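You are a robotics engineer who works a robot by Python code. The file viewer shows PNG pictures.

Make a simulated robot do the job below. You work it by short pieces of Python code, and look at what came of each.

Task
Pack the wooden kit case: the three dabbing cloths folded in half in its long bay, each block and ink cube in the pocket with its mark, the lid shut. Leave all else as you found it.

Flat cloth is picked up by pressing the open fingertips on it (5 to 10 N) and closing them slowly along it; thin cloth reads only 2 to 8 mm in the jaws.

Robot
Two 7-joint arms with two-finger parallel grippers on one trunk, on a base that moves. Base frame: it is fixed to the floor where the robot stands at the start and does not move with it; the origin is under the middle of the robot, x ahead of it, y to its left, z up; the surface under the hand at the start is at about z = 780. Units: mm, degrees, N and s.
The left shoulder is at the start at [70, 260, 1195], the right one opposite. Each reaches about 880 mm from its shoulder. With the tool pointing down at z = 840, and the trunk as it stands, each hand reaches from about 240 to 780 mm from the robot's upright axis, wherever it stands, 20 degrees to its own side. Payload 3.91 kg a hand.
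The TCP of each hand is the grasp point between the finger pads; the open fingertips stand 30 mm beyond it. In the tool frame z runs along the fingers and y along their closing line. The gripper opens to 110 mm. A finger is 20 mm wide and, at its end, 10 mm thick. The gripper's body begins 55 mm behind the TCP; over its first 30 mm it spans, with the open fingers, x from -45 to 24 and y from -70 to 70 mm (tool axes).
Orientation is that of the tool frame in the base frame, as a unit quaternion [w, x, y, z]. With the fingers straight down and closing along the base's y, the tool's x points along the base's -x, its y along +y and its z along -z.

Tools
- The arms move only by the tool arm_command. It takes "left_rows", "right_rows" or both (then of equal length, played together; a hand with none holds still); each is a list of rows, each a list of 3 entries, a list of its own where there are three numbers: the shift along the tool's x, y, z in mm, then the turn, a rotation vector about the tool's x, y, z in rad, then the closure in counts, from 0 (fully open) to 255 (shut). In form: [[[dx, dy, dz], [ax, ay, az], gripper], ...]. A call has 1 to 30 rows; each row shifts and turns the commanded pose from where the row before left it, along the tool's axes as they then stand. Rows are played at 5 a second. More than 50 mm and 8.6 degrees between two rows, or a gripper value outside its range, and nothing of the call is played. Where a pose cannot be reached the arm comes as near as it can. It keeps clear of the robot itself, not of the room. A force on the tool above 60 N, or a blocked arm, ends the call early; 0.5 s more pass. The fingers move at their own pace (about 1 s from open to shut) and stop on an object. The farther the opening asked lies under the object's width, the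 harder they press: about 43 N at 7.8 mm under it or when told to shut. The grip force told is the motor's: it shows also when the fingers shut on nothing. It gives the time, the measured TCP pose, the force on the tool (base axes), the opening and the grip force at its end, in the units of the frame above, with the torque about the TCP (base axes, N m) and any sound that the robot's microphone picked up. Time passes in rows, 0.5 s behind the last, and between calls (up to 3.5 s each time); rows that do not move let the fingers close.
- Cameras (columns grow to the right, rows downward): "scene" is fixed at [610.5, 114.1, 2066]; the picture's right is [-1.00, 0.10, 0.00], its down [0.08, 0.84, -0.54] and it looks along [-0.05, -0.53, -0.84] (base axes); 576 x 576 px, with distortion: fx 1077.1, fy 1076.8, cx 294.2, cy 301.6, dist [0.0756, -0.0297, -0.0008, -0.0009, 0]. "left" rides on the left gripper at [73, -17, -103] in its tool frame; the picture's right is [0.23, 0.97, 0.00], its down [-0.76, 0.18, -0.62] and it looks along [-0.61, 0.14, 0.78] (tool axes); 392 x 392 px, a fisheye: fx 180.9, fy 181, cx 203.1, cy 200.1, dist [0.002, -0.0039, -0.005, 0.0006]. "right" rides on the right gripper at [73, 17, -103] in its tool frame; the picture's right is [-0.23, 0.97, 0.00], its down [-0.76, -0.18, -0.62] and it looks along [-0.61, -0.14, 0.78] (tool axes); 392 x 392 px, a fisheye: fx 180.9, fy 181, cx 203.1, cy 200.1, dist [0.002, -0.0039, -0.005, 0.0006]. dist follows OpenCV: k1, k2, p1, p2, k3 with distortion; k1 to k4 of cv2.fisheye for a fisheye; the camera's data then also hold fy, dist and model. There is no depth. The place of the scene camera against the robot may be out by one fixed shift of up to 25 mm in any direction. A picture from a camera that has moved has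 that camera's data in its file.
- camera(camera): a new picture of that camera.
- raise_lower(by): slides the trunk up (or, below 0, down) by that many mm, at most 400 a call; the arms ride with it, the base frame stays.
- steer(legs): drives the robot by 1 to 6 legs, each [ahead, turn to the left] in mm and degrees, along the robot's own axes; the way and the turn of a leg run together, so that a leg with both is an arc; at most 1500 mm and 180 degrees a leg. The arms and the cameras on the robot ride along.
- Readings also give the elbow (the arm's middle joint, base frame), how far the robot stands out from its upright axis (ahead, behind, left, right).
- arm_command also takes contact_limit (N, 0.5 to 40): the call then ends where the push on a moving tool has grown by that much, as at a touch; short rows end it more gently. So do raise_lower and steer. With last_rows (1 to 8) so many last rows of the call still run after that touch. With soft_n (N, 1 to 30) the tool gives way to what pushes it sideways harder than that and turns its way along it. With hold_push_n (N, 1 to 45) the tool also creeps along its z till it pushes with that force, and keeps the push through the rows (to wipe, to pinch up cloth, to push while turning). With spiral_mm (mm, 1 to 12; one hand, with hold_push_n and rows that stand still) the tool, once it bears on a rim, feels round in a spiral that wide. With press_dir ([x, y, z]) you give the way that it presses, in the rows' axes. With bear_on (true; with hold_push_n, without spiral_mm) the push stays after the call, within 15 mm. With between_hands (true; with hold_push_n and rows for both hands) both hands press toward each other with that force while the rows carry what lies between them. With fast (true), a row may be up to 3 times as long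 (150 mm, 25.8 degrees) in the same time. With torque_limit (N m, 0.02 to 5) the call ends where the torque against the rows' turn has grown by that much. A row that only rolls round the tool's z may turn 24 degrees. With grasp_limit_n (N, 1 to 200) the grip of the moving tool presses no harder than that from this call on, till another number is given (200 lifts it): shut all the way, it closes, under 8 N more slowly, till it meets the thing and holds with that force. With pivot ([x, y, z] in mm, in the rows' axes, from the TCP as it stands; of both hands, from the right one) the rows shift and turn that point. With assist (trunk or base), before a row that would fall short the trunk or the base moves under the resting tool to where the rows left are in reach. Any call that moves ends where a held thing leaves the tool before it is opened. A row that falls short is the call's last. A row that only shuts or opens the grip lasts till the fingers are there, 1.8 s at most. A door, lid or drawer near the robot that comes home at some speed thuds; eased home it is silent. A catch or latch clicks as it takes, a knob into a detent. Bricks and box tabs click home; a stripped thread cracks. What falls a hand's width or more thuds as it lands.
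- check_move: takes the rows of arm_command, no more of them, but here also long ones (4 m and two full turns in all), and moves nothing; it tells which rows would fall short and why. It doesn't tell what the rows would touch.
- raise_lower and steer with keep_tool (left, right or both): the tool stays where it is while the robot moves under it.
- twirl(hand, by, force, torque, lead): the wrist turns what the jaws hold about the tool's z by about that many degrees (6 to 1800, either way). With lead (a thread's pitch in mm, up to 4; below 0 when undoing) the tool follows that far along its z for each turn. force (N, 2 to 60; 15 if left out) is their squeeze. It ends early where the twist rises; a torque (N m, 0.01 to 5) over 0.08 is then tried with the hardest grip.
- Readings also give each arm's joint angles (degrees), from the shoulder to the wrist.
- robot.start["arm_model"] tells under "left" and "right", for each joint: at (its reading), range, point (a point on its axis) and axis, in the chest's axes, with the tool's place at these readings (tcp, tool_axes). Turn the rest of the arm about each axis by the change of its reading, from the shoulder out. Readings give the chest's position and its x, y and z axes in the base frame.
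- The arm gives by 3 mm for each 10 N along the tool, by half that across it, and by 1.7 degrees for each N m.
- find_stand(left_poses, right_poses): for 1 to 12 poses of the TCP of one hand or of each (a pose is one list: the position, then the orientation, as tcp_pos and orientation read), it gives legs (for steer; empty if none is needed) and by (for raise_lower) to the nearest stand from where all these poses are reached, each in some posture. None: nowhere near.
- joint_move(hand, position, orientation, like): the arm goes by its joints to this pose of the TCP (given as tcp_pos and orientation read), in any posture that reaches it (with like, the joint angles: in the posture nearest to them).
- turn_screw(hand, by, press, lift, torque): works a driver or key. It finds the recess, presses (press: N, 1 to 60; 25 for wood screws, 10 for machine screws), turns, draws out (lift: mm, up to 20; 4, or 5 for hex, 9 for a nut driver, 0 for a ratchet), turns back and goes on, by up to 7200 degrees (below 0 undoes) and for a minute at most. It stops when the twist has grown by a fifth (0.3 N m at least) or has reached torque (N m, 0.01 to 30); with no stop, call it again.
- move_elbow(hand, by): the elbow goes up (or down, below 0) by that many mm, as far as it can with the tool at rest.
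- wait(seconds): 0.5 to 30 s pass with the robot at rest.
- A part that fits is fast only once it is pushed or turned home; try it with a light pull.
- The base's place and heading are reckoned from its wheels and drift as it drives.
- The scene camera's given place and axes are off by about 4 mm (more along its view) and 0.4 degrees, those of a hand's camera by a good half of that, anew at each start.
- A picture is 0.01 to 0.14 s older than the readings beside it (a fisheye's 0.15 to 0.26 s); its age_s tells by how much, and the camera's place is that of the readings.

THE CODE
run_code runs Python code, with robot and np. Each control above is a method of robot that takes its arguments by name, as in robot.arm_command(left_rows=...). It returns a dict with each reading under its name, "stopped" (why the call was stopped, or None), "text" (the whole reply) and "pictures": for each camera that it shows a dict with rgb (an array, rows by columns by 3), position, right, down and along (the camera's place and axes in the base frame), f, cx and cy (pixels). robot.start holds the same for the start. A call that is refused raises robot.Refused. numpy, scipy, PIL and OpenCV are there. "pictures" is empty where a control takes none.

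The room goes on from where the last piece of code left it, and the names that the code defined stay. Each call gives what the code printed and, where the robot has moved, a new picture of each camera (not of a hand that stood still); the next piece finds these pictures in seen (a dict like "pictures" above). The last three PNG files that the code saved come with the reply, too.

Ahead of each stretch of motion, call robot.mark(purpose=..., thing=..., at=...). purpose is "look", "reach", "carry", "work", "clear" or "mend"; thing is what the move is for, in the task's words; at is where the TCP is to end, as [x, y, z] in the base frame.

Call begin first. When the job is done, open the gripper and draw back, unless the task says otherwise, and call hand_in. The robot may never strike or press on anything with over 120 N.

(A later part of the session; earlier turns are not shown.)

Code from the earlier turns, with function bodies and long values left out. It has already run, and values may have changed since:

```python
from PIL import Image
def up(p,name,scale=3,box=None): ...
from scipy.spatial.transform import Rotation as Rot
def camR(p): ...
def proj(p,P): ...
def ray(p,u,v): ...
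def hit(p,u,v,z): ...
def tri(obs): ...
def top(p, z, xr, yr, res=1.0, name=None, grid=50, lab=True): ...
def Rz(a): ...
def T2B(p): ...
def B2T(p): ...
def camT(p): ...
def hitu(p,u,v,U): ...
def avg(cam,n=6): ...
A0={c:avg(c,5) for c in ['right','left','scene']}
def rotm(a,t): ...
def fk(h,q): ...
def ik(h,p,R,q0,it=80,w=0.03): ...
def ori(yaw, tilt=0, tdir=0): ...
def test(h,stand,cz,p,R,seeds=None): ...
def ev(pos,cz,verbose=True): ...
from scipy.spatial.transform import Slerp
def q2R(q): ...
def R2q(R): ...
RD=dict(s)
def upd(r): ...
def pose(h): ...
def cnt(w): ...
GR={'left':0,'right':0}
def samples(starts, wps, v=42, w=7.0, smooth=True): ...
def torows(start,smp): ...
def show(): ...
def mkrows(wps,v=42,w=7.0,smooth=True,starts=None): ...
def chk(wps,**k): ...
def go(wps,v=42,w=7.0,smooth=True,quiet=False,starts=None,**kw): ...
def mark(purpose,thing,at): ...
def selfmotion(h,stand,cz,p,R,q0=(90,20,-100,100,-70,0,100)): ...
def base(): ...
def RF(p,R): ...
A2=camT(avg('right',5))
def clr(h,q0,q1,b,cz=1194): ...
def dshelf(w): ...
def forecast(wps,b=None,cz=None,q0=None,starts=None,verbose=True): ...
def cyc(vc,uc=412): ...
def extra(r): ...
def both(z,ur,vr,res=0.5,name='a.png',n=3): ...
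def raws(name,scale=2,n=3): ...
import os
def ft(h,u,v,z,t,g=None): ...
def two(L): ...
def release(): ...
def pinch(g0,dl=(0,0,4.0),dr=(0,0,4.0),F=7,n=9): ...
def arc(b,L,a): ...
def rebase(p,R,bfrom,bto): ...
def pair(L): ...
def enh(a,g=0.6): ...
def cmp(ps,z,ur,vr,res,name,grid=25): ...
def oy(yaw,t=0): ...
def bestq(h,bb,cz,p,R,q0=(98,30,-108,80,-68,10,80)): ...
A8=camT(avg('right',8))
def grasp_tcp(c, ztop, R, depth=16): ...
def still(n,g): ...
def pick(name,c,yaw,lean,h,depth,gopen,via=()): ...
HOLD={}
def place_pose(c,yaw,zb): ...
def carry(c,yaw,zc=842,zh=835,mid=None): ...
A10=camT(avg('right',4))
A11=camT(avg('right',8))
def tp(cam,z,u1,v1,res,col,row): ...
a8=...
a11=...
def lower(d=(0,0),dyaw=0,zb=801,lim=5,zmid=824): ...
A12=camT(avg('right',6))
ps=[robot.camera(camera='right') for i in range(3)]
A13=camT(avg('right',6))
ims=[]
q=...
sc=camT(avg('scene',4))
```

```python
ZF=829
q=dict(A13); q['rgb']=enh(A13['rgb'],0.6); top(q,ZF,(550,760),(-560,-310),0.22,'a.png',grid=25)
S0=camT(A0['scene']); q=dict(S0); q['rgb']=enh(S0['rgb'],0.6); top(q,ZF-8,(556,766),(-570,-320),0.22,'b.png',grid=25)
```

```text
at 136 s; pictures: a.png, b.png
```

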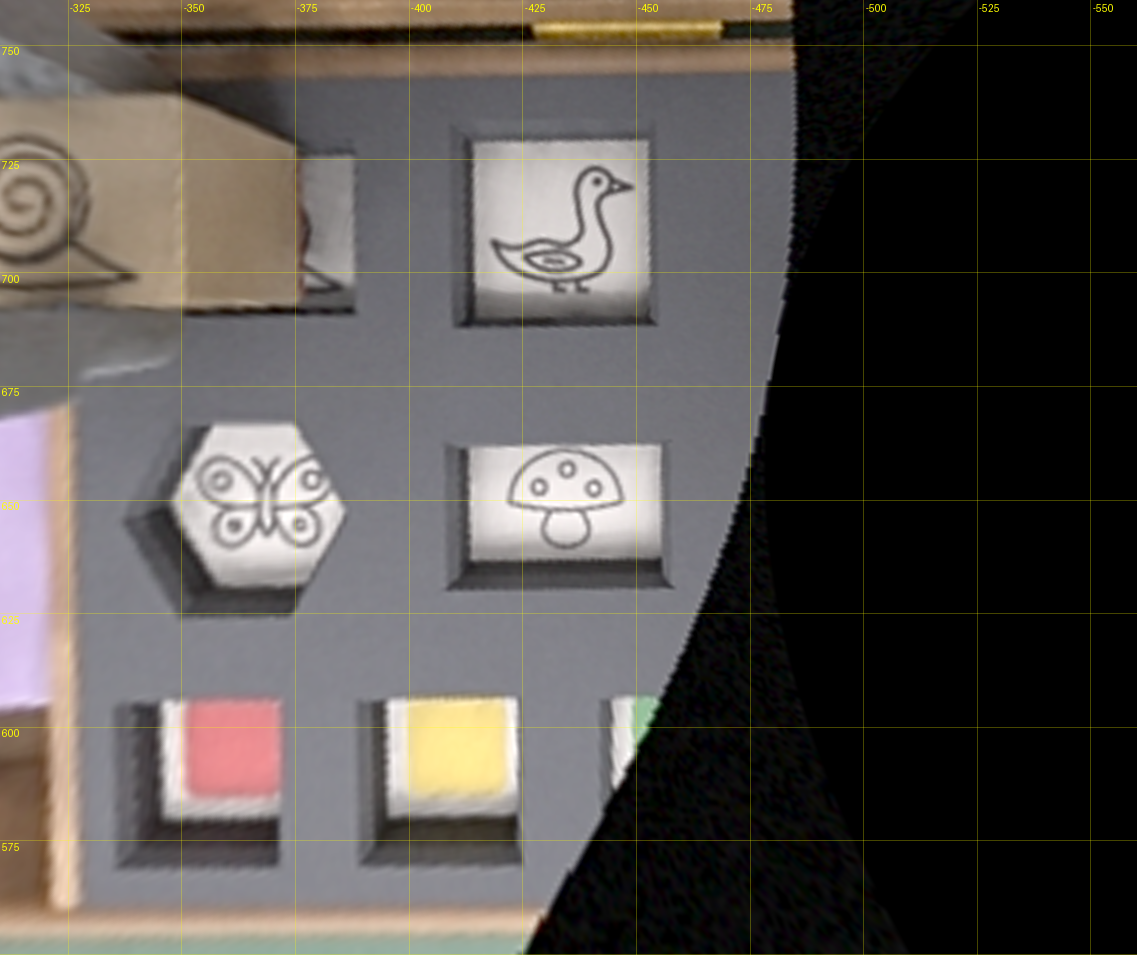

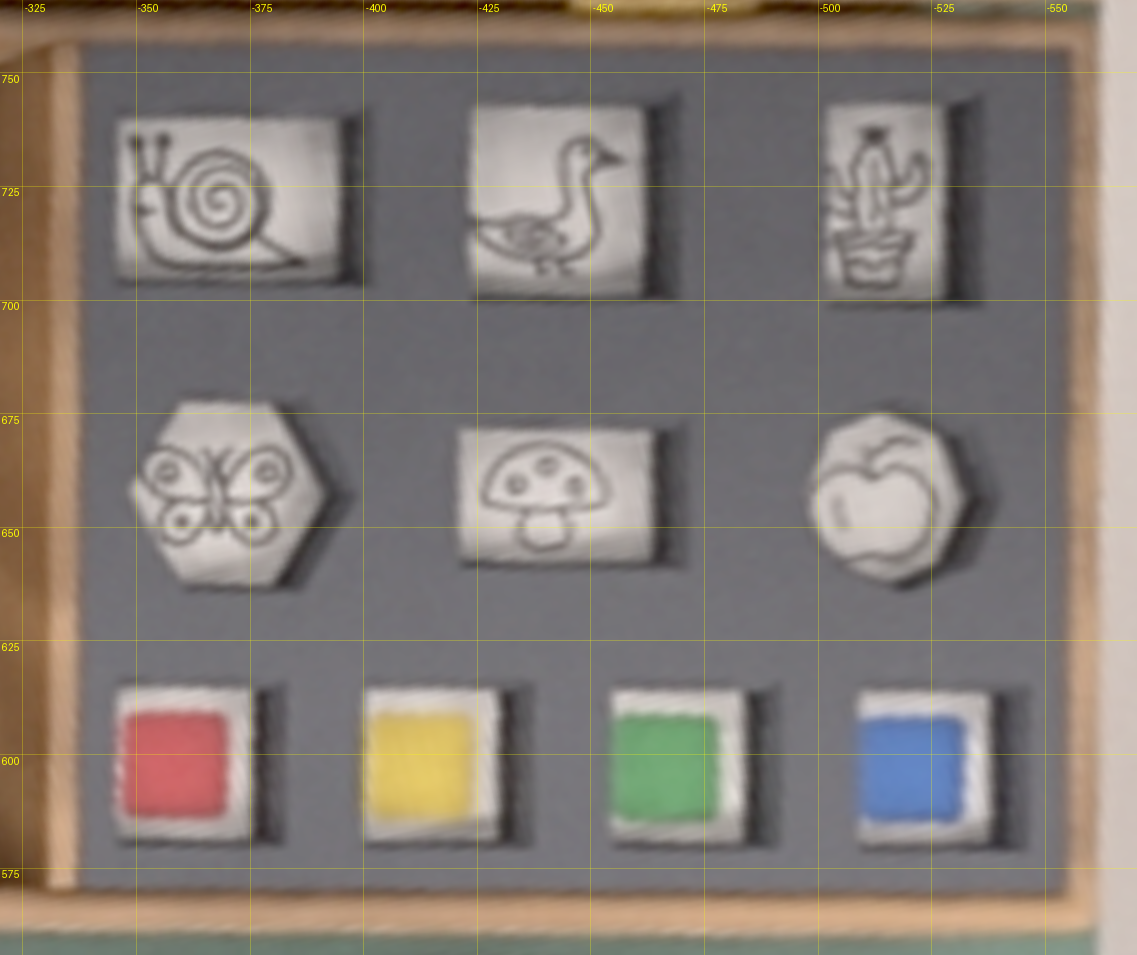

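```python
PK={'snail':(710.3,-360.6),'goose':(710.7,-432),'cactus':(711,-503.3),'butterfly':(645.6,-361.7),'mushroom':(646.4,-433),'apple':(646.9,-504),
    'red':(587.5,-353.6),'yellow':(588,-406.9),'green':(588.4,-460.1),'blue':(588.7,-513.4)}
def lower(d=(0,0),dyaw=0,zb=811,lim=6,zmid=832):
    p,R=pose('right'); R1=Rz(np.radians(dyaw))@R
    bot=p+R@HOLD['off']; tgt=bot+[d[0],d[1],0]
    W={'right':[(np.r_[tgt[:2],zmid]-R1@HOLD['off'],R1,255),(np.r_[tgt[:2],zb]-R1@HOLD['off'],R1,255)]}
    rows=mkrows(W,v=[4.5,4.5],smooth=False)
    r=upd(robot.arm_command(**rows,contact_limit=lim))
    p,R=pose('right'); print('bottom at',p+R@HOLD['off'],'F',B2T(RD['right_wrist_force']),'w',RD['right_gripper_width'],(RD['stopped'] or '')[:60]); return r
r=lower((0.4,-8.8),dyaw=-0.4,zmid=833)
A14=camT(avg('right',6)); up(A14,'b.png',4,(90,40,330,240))
```

```text
bottom at [ 709.5 -361.   818.7] F [-0.8  1.9  0.9] w 33.4 stopped in row 7 (right hand): the force on the tool changed
at 138 s; pictures: scene, right, b.png
```

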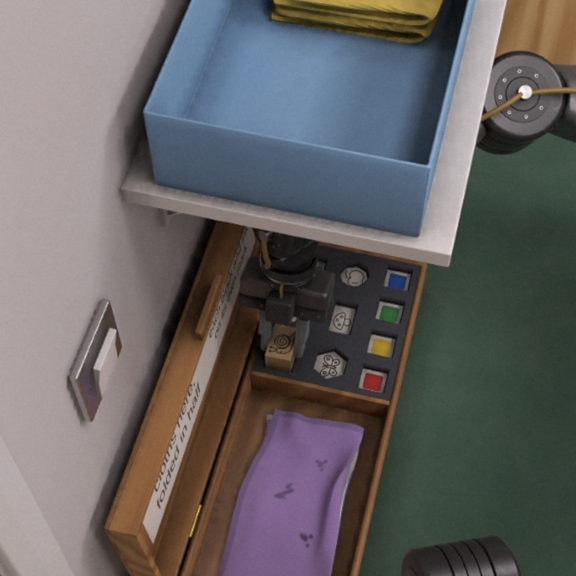

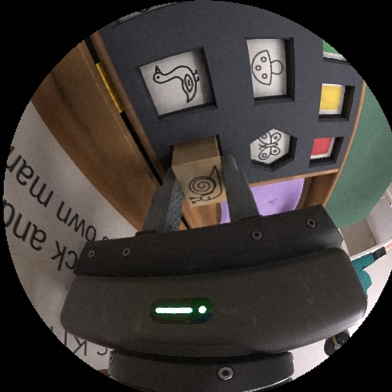

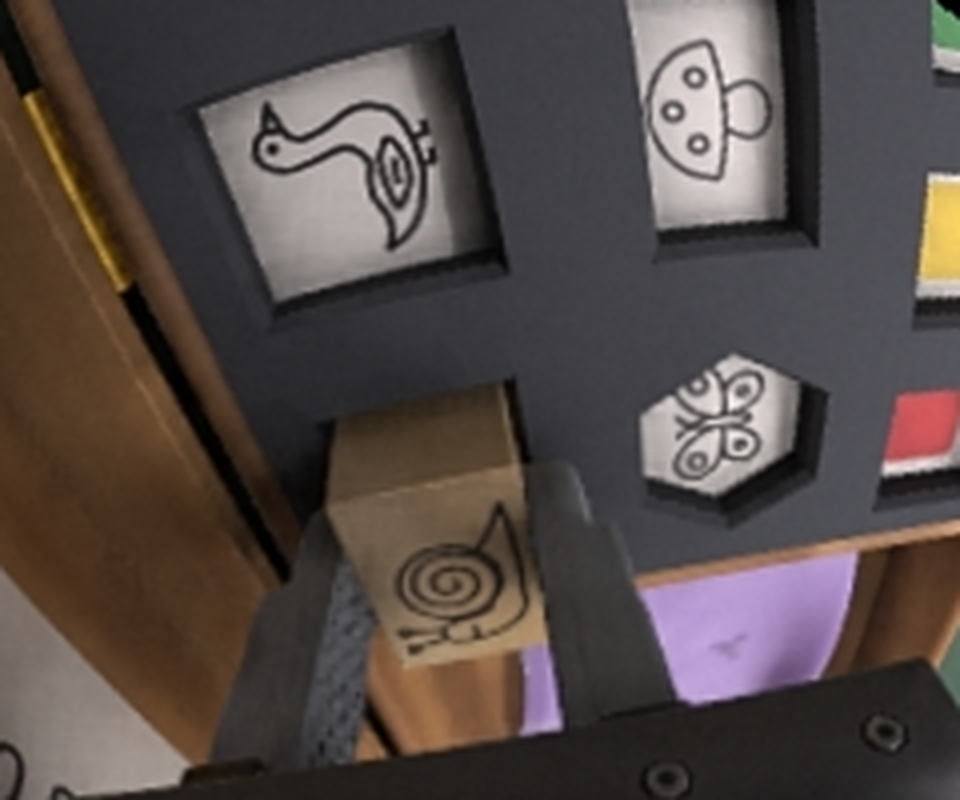

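```python
print(A10['position'])
q=dict(A10); q['rgb']=enh(A10['rgb'],0.8); top(q,812,(545,805),(-790,-560),0.22,'a.png',grid=25)
q=dict(A2); q['rgb']=enh(A2['rgb'],0.8); top(q,813,(540,800),(-900,-570),0.3,'b.png',grid=25)
```

```text
[ 672.9 -746.5  908.7]
at 138 s; pictures: a.png, b.png
```

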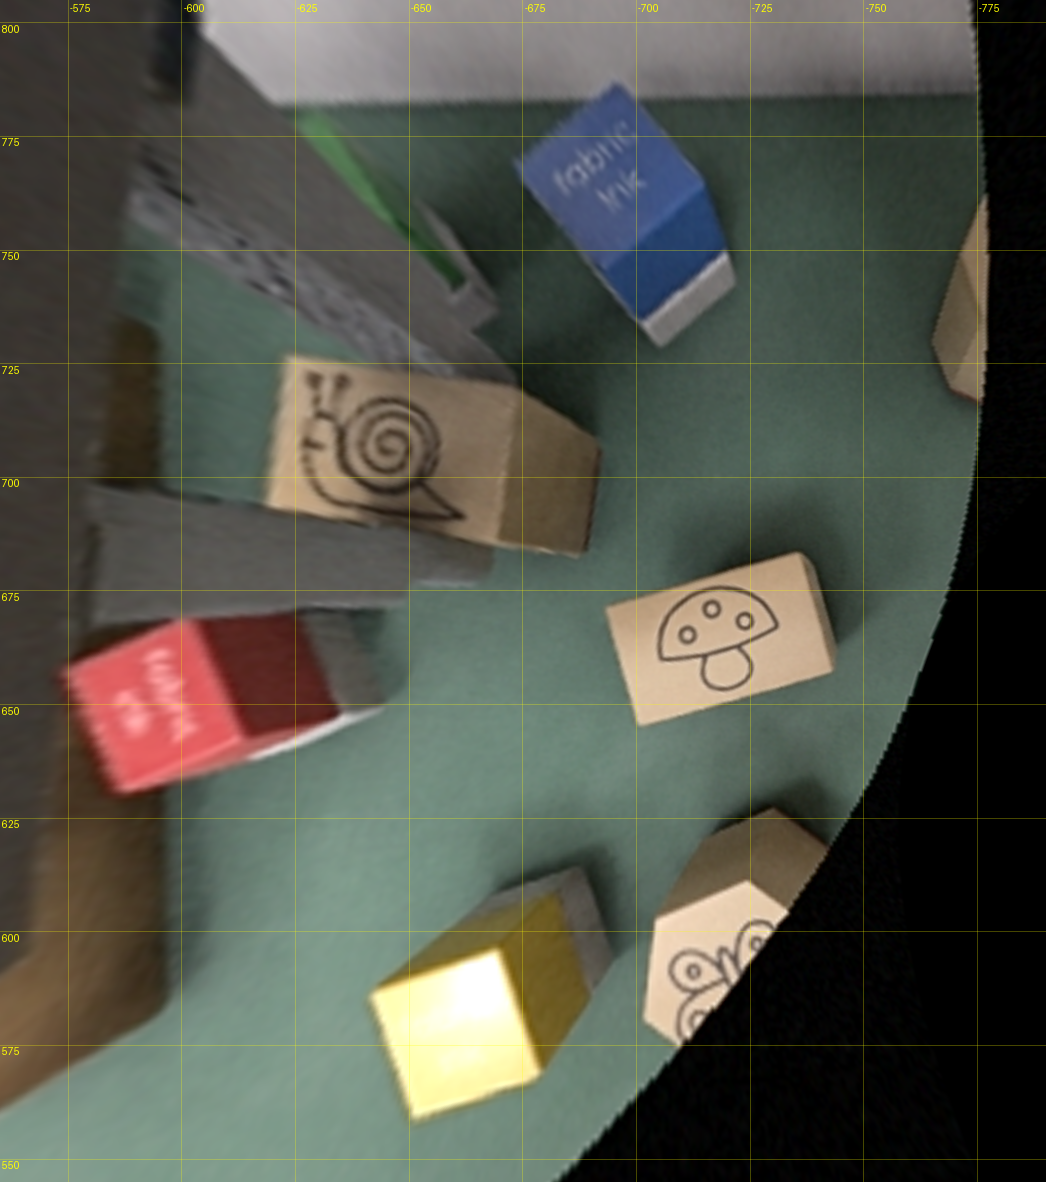

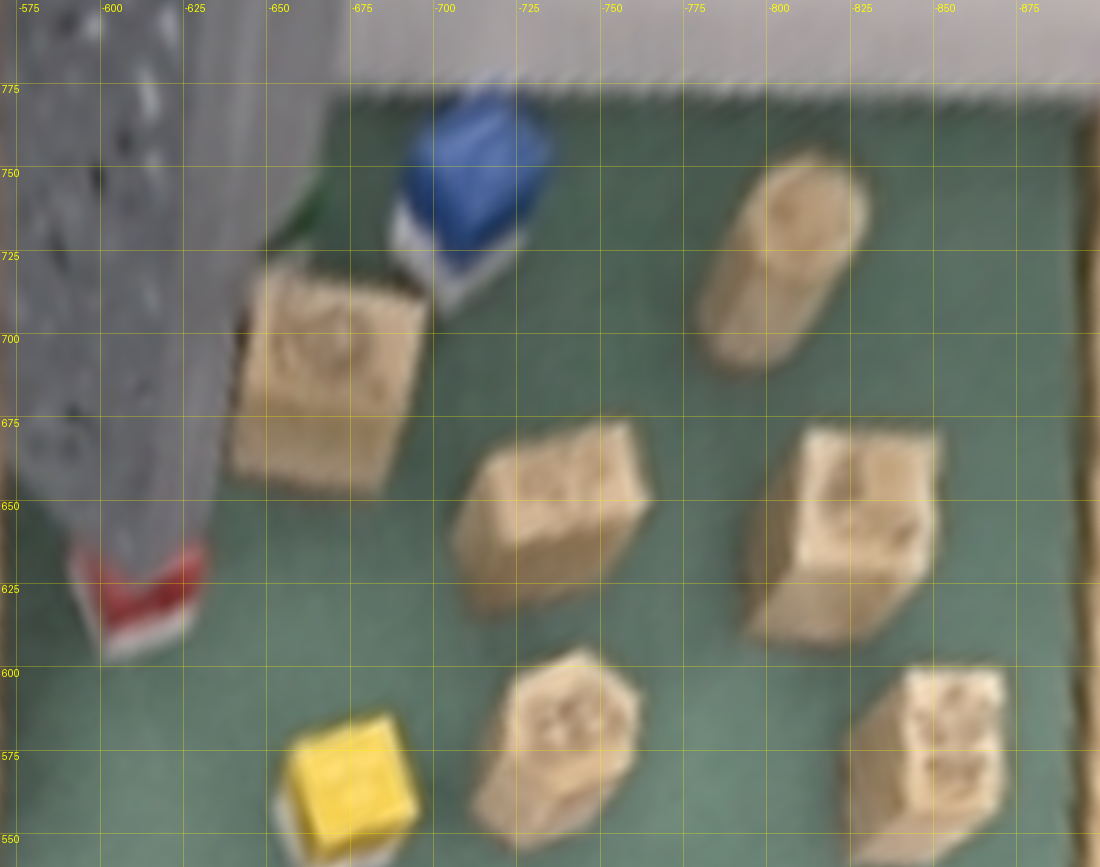

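```python
HB,HI=34,30
def letgo(extra_w=9):
    w=HOLD['w']+extra_w; g_=cnt(w); p,R=pose('right')
    mark('clear',HOLD['name'],p+[0,-40,20])
    r=upd(robot.arm_command(right_rows=still(1,g_))); GR['right']=g_; return r
def way(c,yaw,lean,h,depth,gopen,zt=884,side=(0,-1)):
    # from the pocket: up a little, out along the finger slot, over the rim, to above the piece
    p,R=pose('right'); R1=oy(yaw,lean); p1=grasp_tcp(c,780+h,R1,depth); g0=GR['right']
    Rm_=Slerp([0,1],Rot.from_matrix([R,R1])); a=np.r_[p[:2]+np.array(side)*12,max(zt-2,p[2]+16)]
    return [(a,R,g0),(np.r_[a[:2]+(p1-a)[:2]*0.22,zt],Rm_(0.1).as_matrix(),g0),(np.r_[a[:2]+(p1-a)[:2]*0.9,zt-4],R1,gopen),(p1+[0,0,30],R1,gopen)]
def okpath(W):
    F=forecast({'right':W}); t=chk({'right':W})
    good='every row' in t and min(x[0] for x in F['right'])>75
    if not good: print('NOT MOVED',t)
    return good
def pick(name,c,yaw,lean,h,depth,gopen,via=()):
    R=oy(yaw,lean); p=grasp_tcp(c,780+h,R,depth)
    W=list(via)+[(p,R,gopen)]
    if not okpath(W): return None
    mark('reach',name,p)
    vs=([22,42,42,28] if len(via)==4 else [20]*len(via))+[13]
    rows=mkrows({'right':W},v=vs)['right_rows']+still(1,gopen)+still(1,255)
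    assert len(rows)<=30
    r=upd(robot.arm_command(right_rows=rows,grasp_limit_n=15)); GR['right']=255; extra(r)
    pp,RR=pose('right'); print('grip',RD['right_gripper_width'],RD['right_grip_force'],'tcp',pp,'err',pp-p,'F',B2T(RD['right_wrist_force']))
    HOLD.update(name=name,lean=lean,h=h,w=RD['right_gripper_width'],off=R.T@(np.array([c[0],c[1],780.])-p)); HOLD['off']=HOLD['off']+R.T@((p-pp)-R[:,1]*((p-pp)@R[:,1]))
    HOLD['pic']=camT(avg('right',4))
    return r
def carry(c,yaw,zc=842,zh=836,mid=None):
    p,R=pose('right'); p1,R1=place_pose(c,yaw,zh); up_=p+[0,0,zc-780]
    d=np.r_[((p1[:2] if mid is None else np.array(mid))-p[:2]),0]; d/=np.linalg.norm(d)
    d2=np.r_[(p1[:2]-(p[:2] if mid is None else np.array(mid))),0]; d2/=np.linalg.norm(d2)
    Rm_=Slerp([0,1],Rot.from_matrix([R,R1]))
    W=[(p+[0,0,42],R,255),(up_+d*18,Rm_(0.08).as_matrix(),255)]+([(np.r_[mid,up_[2]],Rm_(0.6).as_matrix(),255)] if mid is not None else [])+[(p1+[0,0,zc-zh]-d2*16,R1,255),(p1,R1,255)]
    if not okpath(W): return None
    mark('carry',HOLD['name'],place_pose(c,yaw,817.5)[0])
    rows=mkrows({'right':W},v=[25,25]+[42]*(mid is not None)+[42,16])['right_rows']+still(2,255)
    r=upd(robot.arm_command(right_rows=rows)); extra(r)
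    p,R=pose('right'); print('hover bottom',p+R@HOLD['off'],'w',RD['right_gripper_width'],'elbow',B2T(RD['right_elbow']).round(0)); return r
def over(c,poly=None,name='a.png',half=55):
    A=camT(avg('right',6)); p,R=pose('right'); bot=p+R@HOLD['off']; ims=[]
    for z in (ZF,bot[2],bot[2]+HOLD['h']):
        q=dict(A); q['rgb']=enh(A['rgb'],0.65); top(q,z,(c[0]-40,c[0]+40),(c[1]-half,c[1]+half-15),0.18,'t1.png',grid=10); ims.append(np.asarray(Image.open('t1.png')))
    os.remove('t1.png'); Image.fromarray(np.hstack(ims)).save(name); print('planes',ZF,round(bot[2],1),round(bot[2]+HOLD['h'],1)); return A
r=letgo()
c=(590.6,-722.4); a=(c,112.8,14,HB,15,cnt(51))
r=pick('butterfly block',*a,via=way(*a))
if r and 33<RD['right_gripper_width']<41:
    r=carry(PK['butterfly'],90.4); A15=over(PK['butterfly'])
q=dict(HOLD['pic']); q['rgb']=enh(q['rgb'],0.8); top(q,814,(540,800),(-880,-640),0.25,'b.png',grid=25)
```

```text
right shelf 100 elbow [ 489. -721. 1185.] tcp [ 667. -506.  883.] | margin 18 err 0 end q [ 104.   46. -122.   89.  -63.   23.   23.] end elbow [ 410. -883. 1168.]
['stops so far: 1']
grip 37.2 12.6 tcp [ 592.9 -727.7  828.9] err [ 0.2 -0.4  0.8] F [-0.5 -0.1  0.4]
right shelf 93 elbow [ 492. -699. 1192.] tcp [ 634. -449.  891.] | margin 18 err 0 end q [ 101.    4. -108.   71.  -63.   21.   73.] end elbow [ 498. -619. 1182.]
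['stops so far: 1']
hover bottom [ 644.5 -360.8  836. ] w 37.2 elbow [ 501. -623. 1179.]
planes 829 836.0 870.0
at 146 s; pictures: scene, right, a.png, b.png
```

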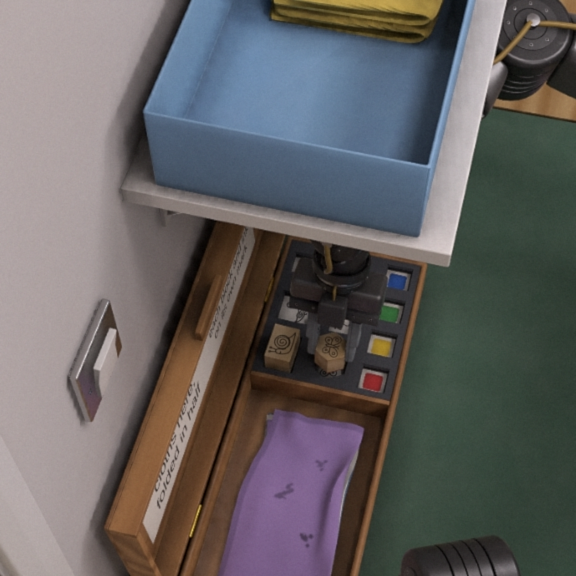

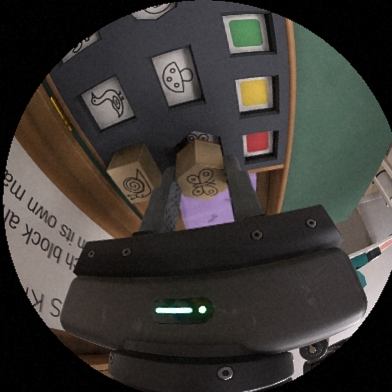

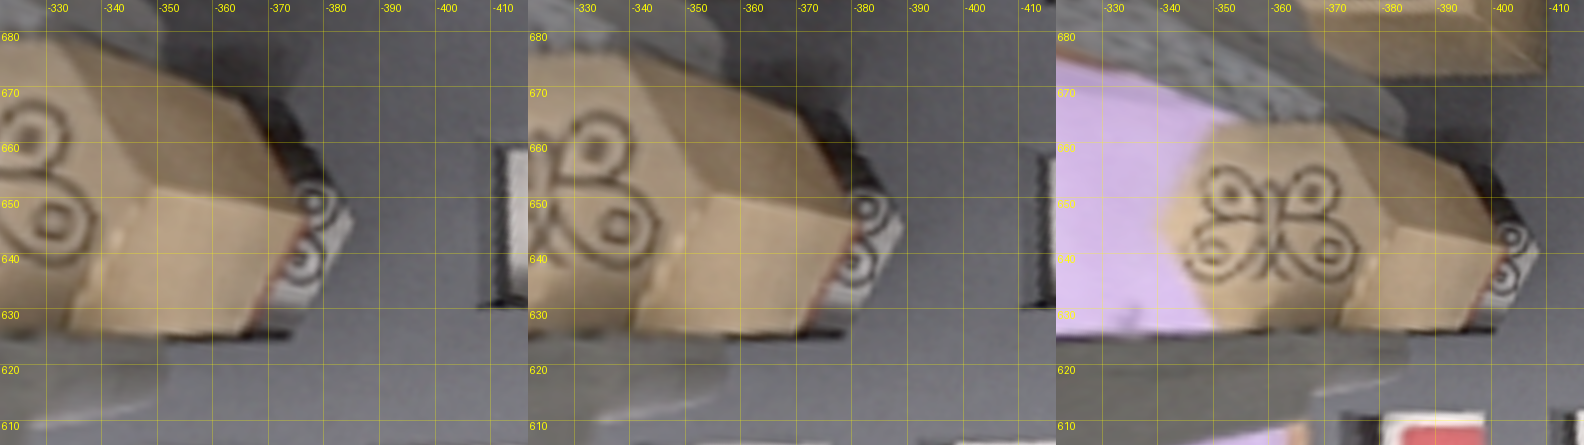

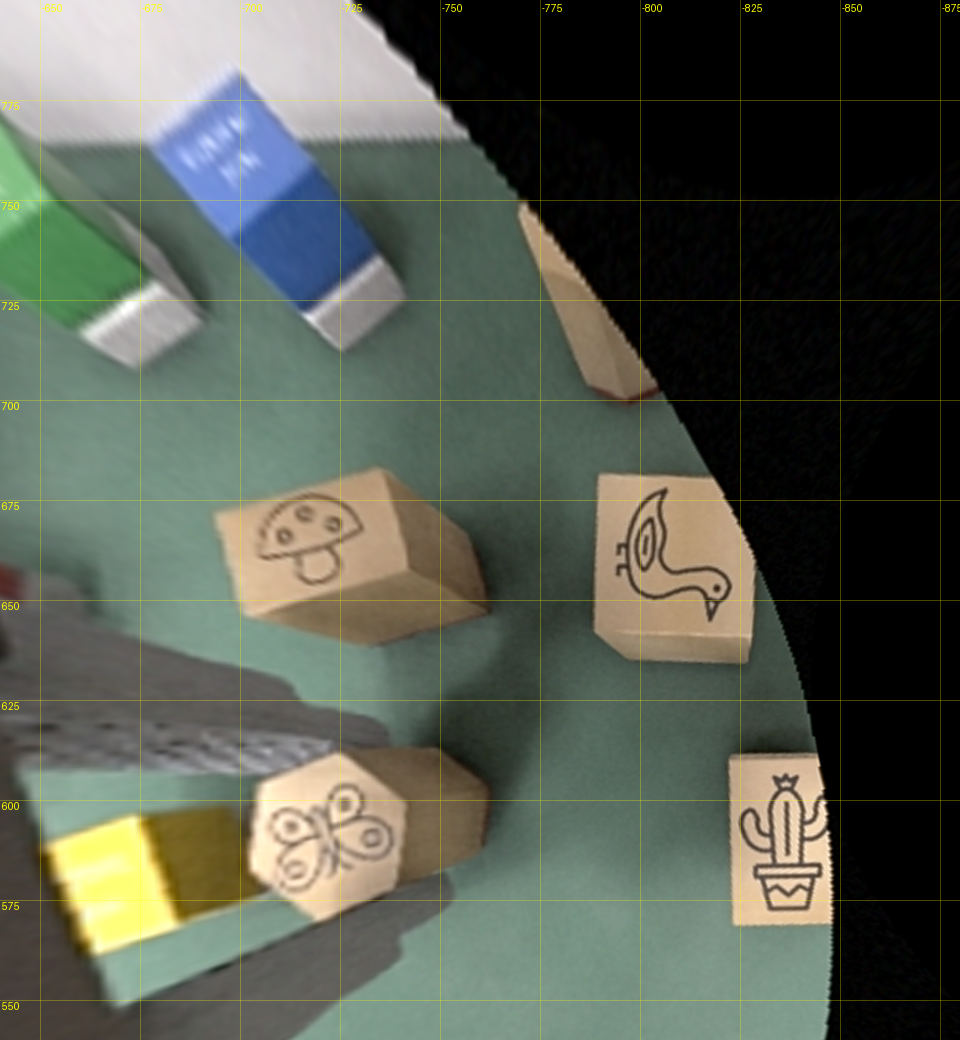

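```python
def seated(): 
    p,R=pose('right'); return (p+R@HOLD['off'])[2]<821.5
r=lower((0.8,0))
if seated():
    r=letgo()
    a=((649.3,-590.7),114.5,14,HI,12,cnt(44))
    r=pick('red ink cube',*a,via=way(*a,zt=886))
    if r and 27<RD['right_gripper_width']<34:
        r=carry(PK['red'],90.4,mid=(600,-500)); A16=over(PK['red'])
    up(HOLD['pic'],'b.png',2.5)
```

```text
bottom at [ 645.5 -360.8  818.5] F [-0.3 -0.  -0.4] w 37.2 stopped in row 6 (right hand): the force on the tool changed
right shelf 96 elbow [ 484. -734. 1192.] tcp [ 650. -518.  884.] | margin 20 err 0 end q [ 100.   27. -120.   76.  -60.   27.   30.] end elbow [ 477. -771. 1164.]
['stops so far: 1']
grip 30.2 12.7 tcp [ 651.6 -596.1  828.1] err [-0.1 -0.2  1. ] F [-0.2 -0.2 -0.1]
right shelf 99 elbow [ 492. -707. 1185.] tcp [ 594. -434.  890.] | margin 18 err 0 end q [ 100.    7. -102.   86.  -65.   12.   84.] end elbow [ 499. -642. 1178.]
['stops so far: 1']
hover bottom [ 587.1 -353.3  836.8] w 30.2 elbow [ 500. -643. 1179.]
planes 829 836.8 866.8
at 156 s; pictures: scene, right, a.png, b.png
```

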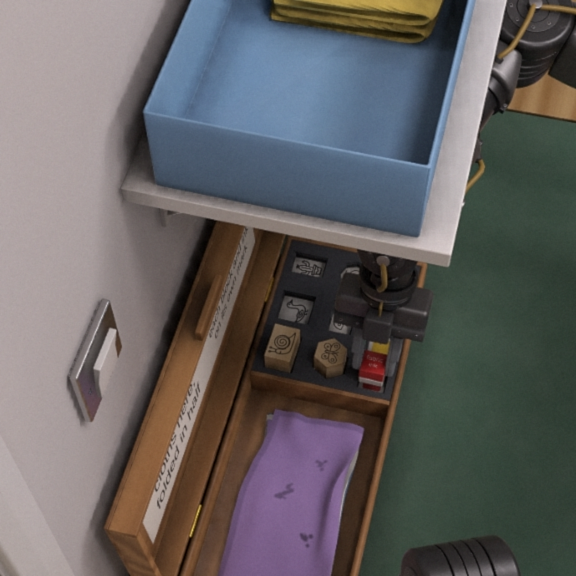

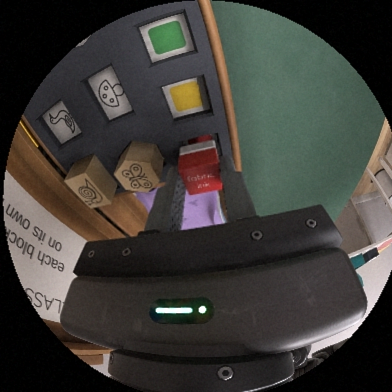

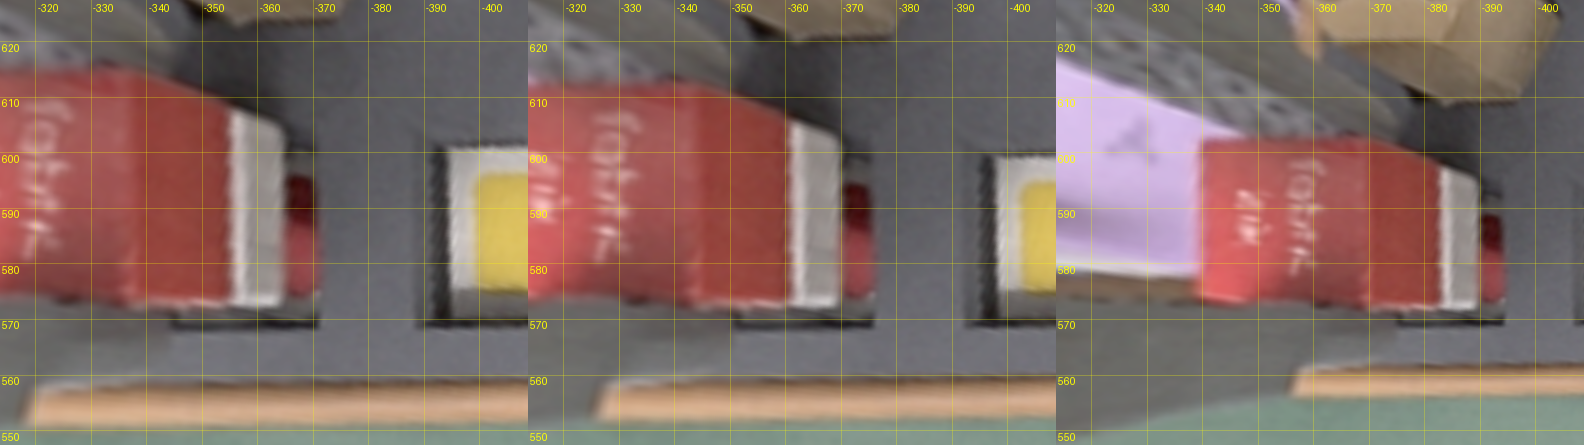

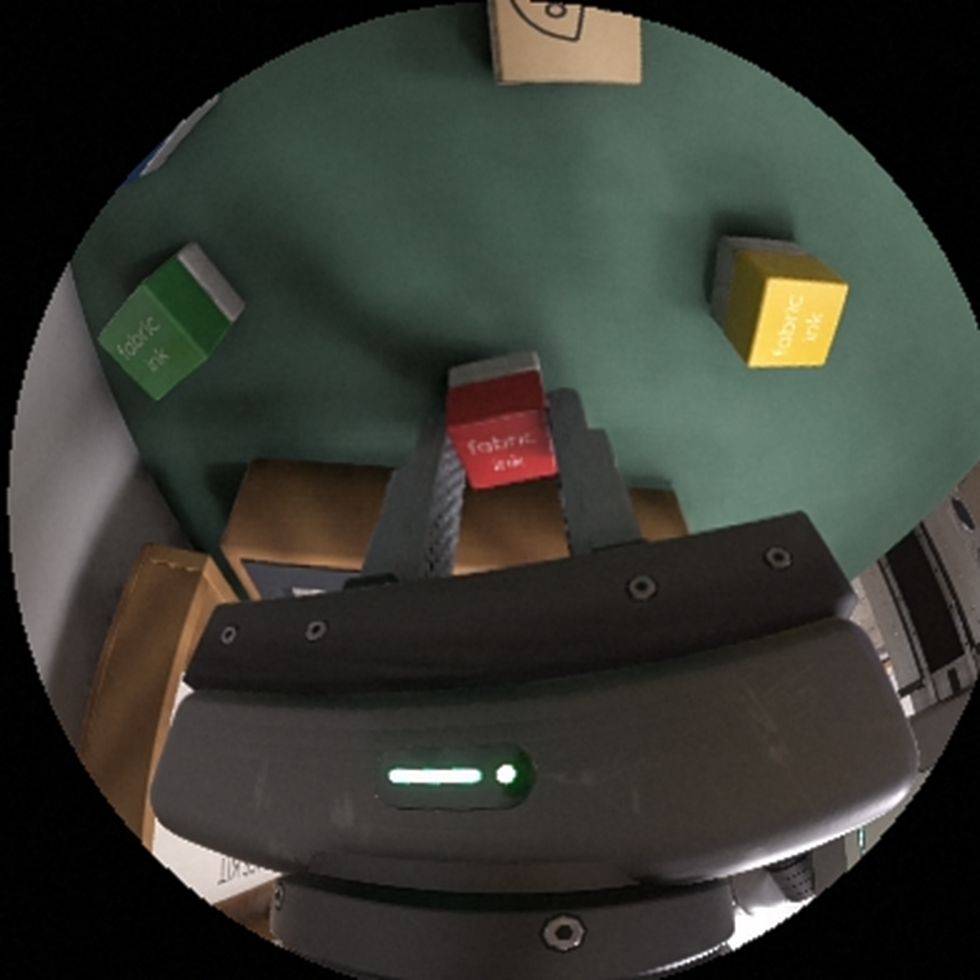

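```python
PICred=HOLD['pic']
r=lower((-0.5,0.5))
if seated():
    r=letgo()
    a=((661.2,-809.2),88.6,14,HB,15,cnt(53))
    r=pick('goose block',*a,via=way(*a,zt=884))
    if r and 36<RD['right_gripper_width']<43:
        r=carry(PK['goose'],90.4,mid=(695,-560)); A17=over(PK['goose'])
    q=dict(HOLD['pic']); q['rgb']=enh(q['rgb'],0.8); top(q,814,(555,795),(-900,-660),0.22,'b.png',grid=25)
```

```text
bottom at [ 586.6 -352.5  819. ] F [-0.1  0.8  0.6] w 30.2 stopped in row 6 (right hand): the force on the tool changed
right shelf 101 elbow [ 492. -709. 1183.] tcp [ 598. -435.  883.] | margin 17 err 0 end q [ 100.   44. -124.   63.  -63.   31.   27.] end elbow [ 421. -873. 1154.]
['stops so far: 1']
grip 39.4 12.9 tcp [ 661.4 -813.6  827.9] err [ 0.3  1.  -0.2] F [-0.7 -0.2  0.4]
right shelf 102 elbow [ 493. -702. 1182.] tcp [ 701. -513.  890.] | margin 16 err 0 end q [ 100.    4. -113.   53.  -66.   30.   56.] end elbow [ 500. -624. 1172.]
['stops so far: 1']
hover bottom [ 711.9 -432.1  836.4] w 39.4 elbow [ 502. -629. 1173.]
planes 829 836.4 870.4
at 167 s; pictures: scene, right, a.png, b.png
```

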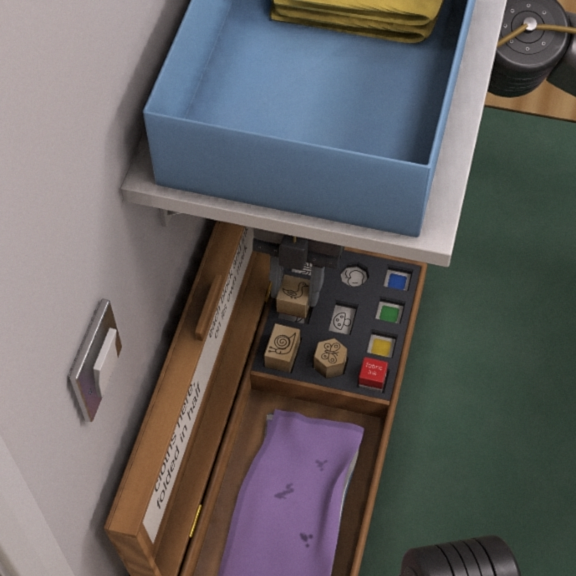

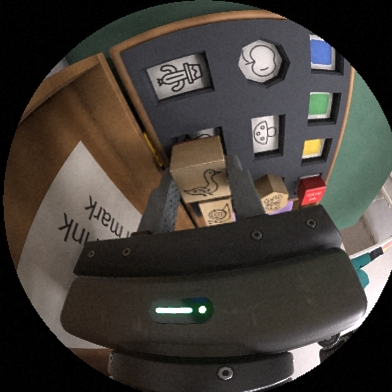

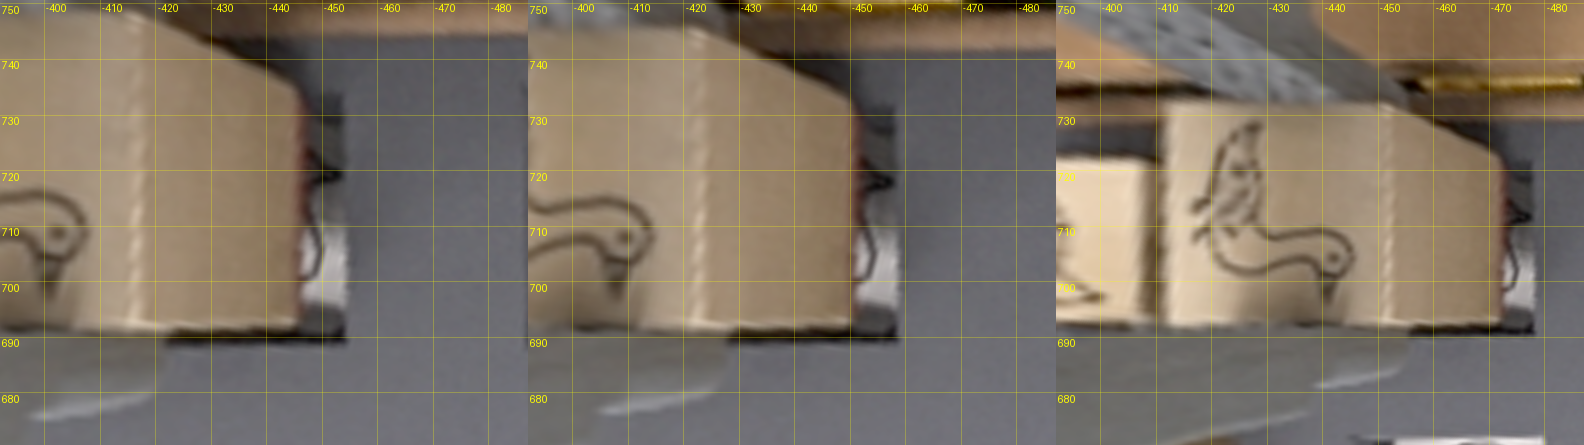

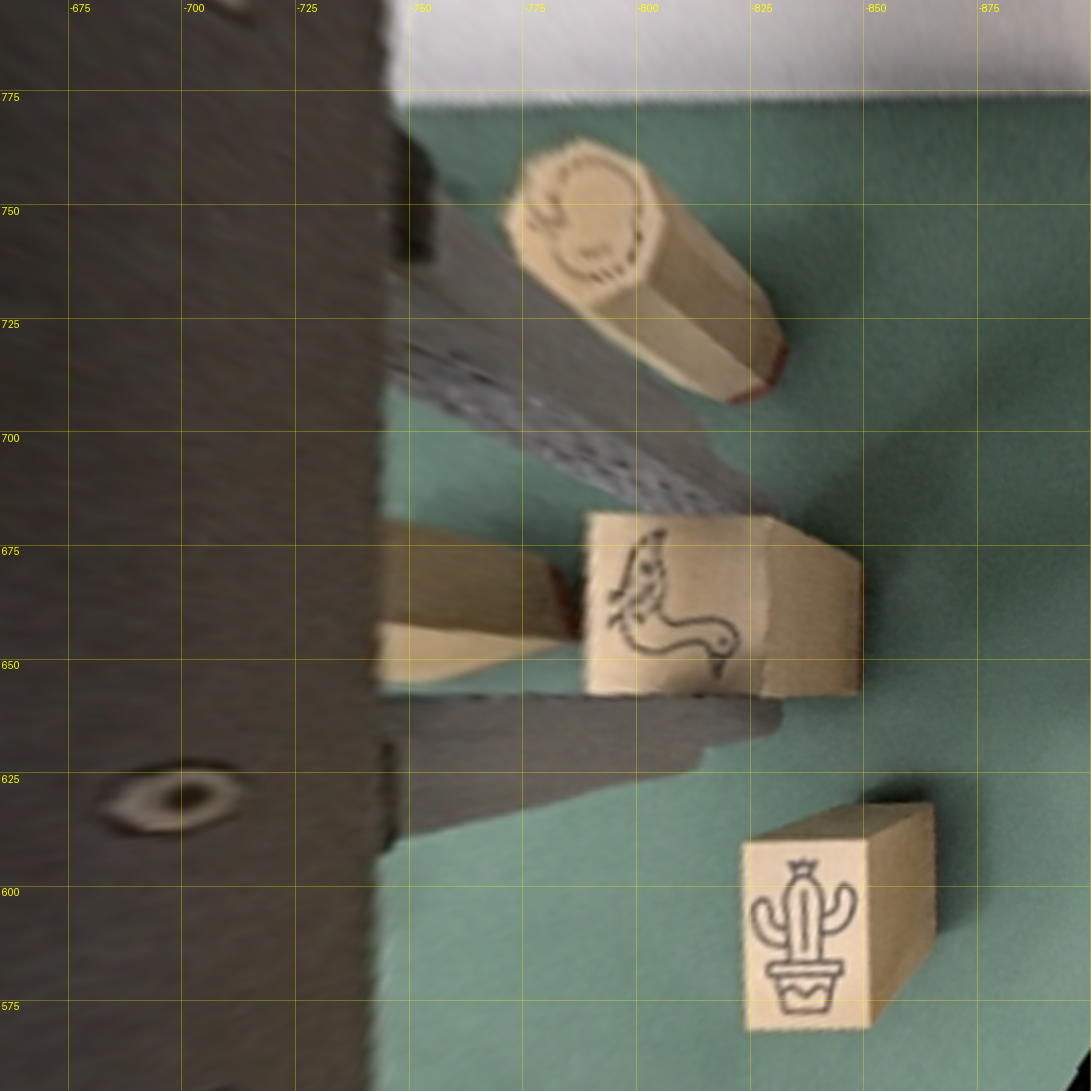

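```python
q=dict(A17); q['rgb']=enh(A17['rgb'],0.6); top(q,ZF,(550,790),(-570,-390),0.22,'b.png',grid=25)
q=dict(PICred); q['rgb']=enh(q['rgb'],0.7); top(q,810,(720,800),(-670,-590),0.15,'c.png',grid=10)
r=lower((-1.0,-0.2))
if seated():
    r=letgo()
    a=((664.6,-719.2),105.6,14,HB,15,cnt(41))
    r=pick('mushroom block',*a,via=way(*a,zt=884))
    if r and 23<RD['right_gripper_width']<30:
        r=carry(PK['mushroom'],90.4); A18=over(PK['mushroom'])
```

```text
bottom at [ 710.3 -432.1  818.9] F [-0.6  0.1  0.4] w 39.4 stopped in row 6 (right hand): the force on the tool changed
right shelf 103 elbow [ 489. -723. 1181.] tcp [ 696. -540.  883.] | margin 18 err 0 end q [ 101.   36. -124.   68.  -62.   32.   22.] end elbow [ 450. -828. 1162.]
['stops so far: 1']
grip 26.4 12.5 tcp [ 667.  -724.2  828.9] err [0.9 0.2 0.8] F [-0.3  0.1  0.5]
right shelf 102 elbow [ 484. -742. 1185.] tcp [ 652. -512.  891.] | margin 16 err 0 end q [ 100.   14. -105.   78.  -66.   18.   69.] end elbow [ 496. -687. 1178.]
['stops so far: 1']
hover bottom [ 645.9 -432.7  835.9] w 26.4 elbow [ 498. -689. 1179.]
planes 829 835.9 869.9
at 177 s; pictures: scene, right, b.png, c.png, a.png
```

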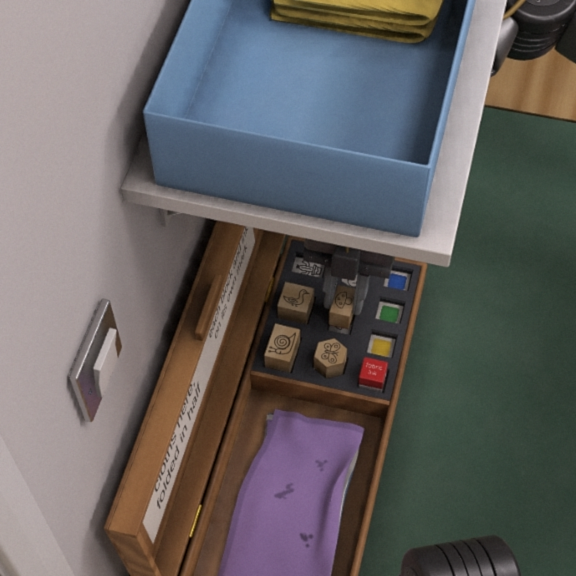

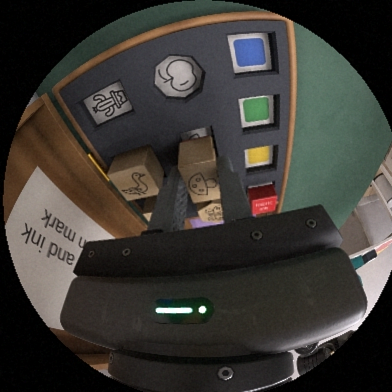

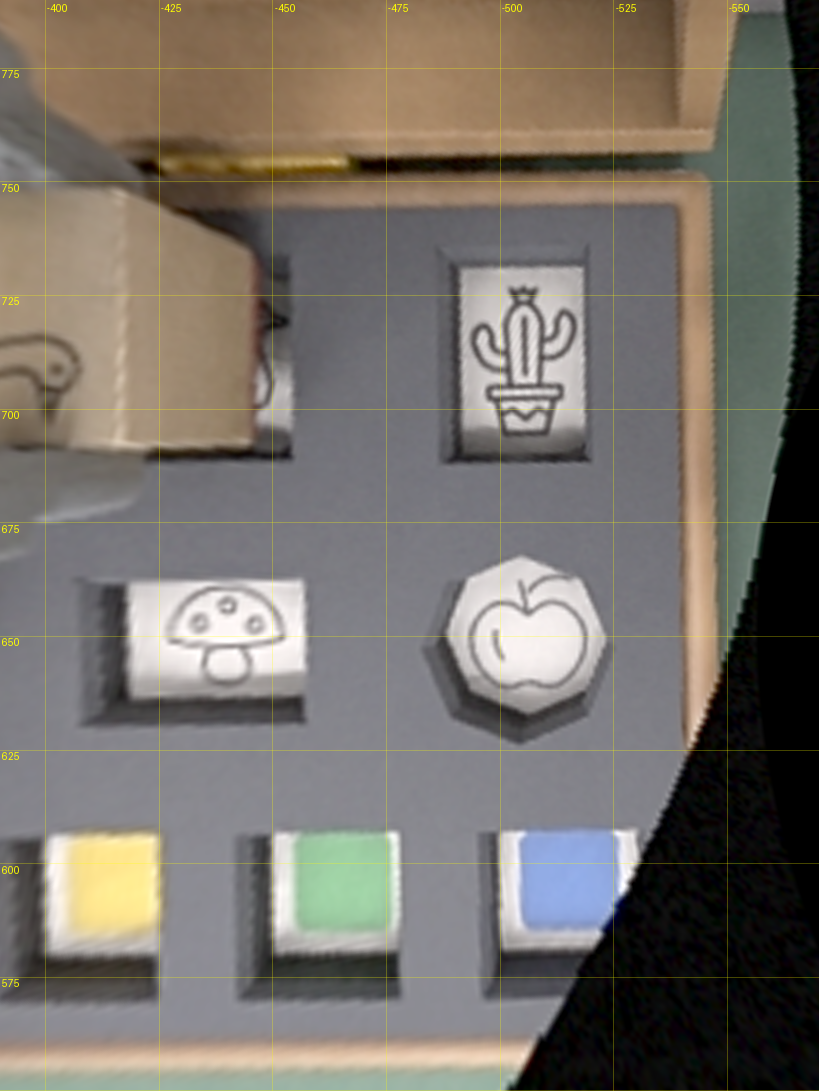

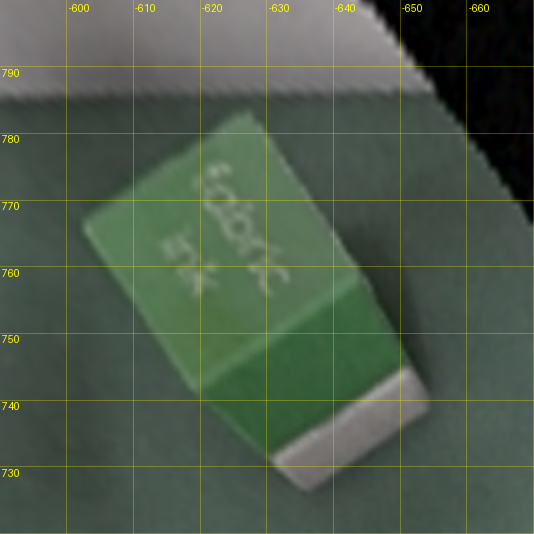

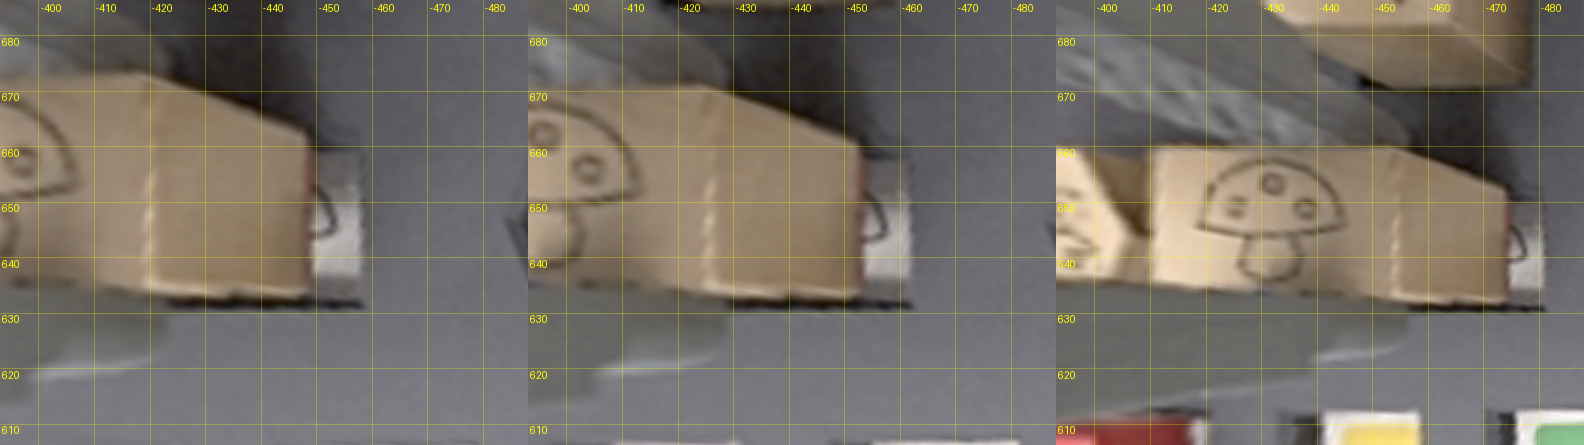

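```python
PK.update(cactus=(712,-503.3),apple=(647.1,-503.6),yellow=(587.6,-406.8),green=(588.2,-460.1),blue=(588.5,-513.8))
r=lower((0,-0.8))
if seated():
    r=letgo()
    a=((574.9,-658.5),109.5,14,HI,12,cnt(44))
    r=pick('yellow ink cube',*a,via=way(*a,zt=884))
    if r and 27<RD['right_gripper_width']<34:
        r=carry(PK['yellow'],90.4); A19=over(PK['yellow'])
```

```text
bottom at [ 646.1 -433.5  818.9] F [-0.4 -0.4  0.5] w 26.4 stopped in row 6 (right hand): the force on the tool changed
right shelf 107 elbow [ 480. -755. 1181.] tcp [ 627. -509.  883.] | margin 17 err 0 end q [ 100.   44. -115.   97.  -63.   17.   37.] end elbow [ 422. -871. 1157.]
['stops so far: 1']
grip 30.2 12.4 tcp [ 576.  -664.2  827. ] err [-0.9 -0.3 -0.1] F [-0.3  0.2 -0.2]
right shelf 101 elbow [ 487. -726. 1185.] tcp [ 586. -450.  888.] | margin 17 err 0 end q [ 101.   15. -104.   93.  -65.   12.   82.] end elbow [ 495. -692. 1181.]
['stops so far: 1']
hover bottom [ 588.5 -406.1  836.9] w 30.2 elbow [ 496. -694. 1180.]
planes 829 836.9 866.9
at 186 s; pictures: scene, right, a.png
```

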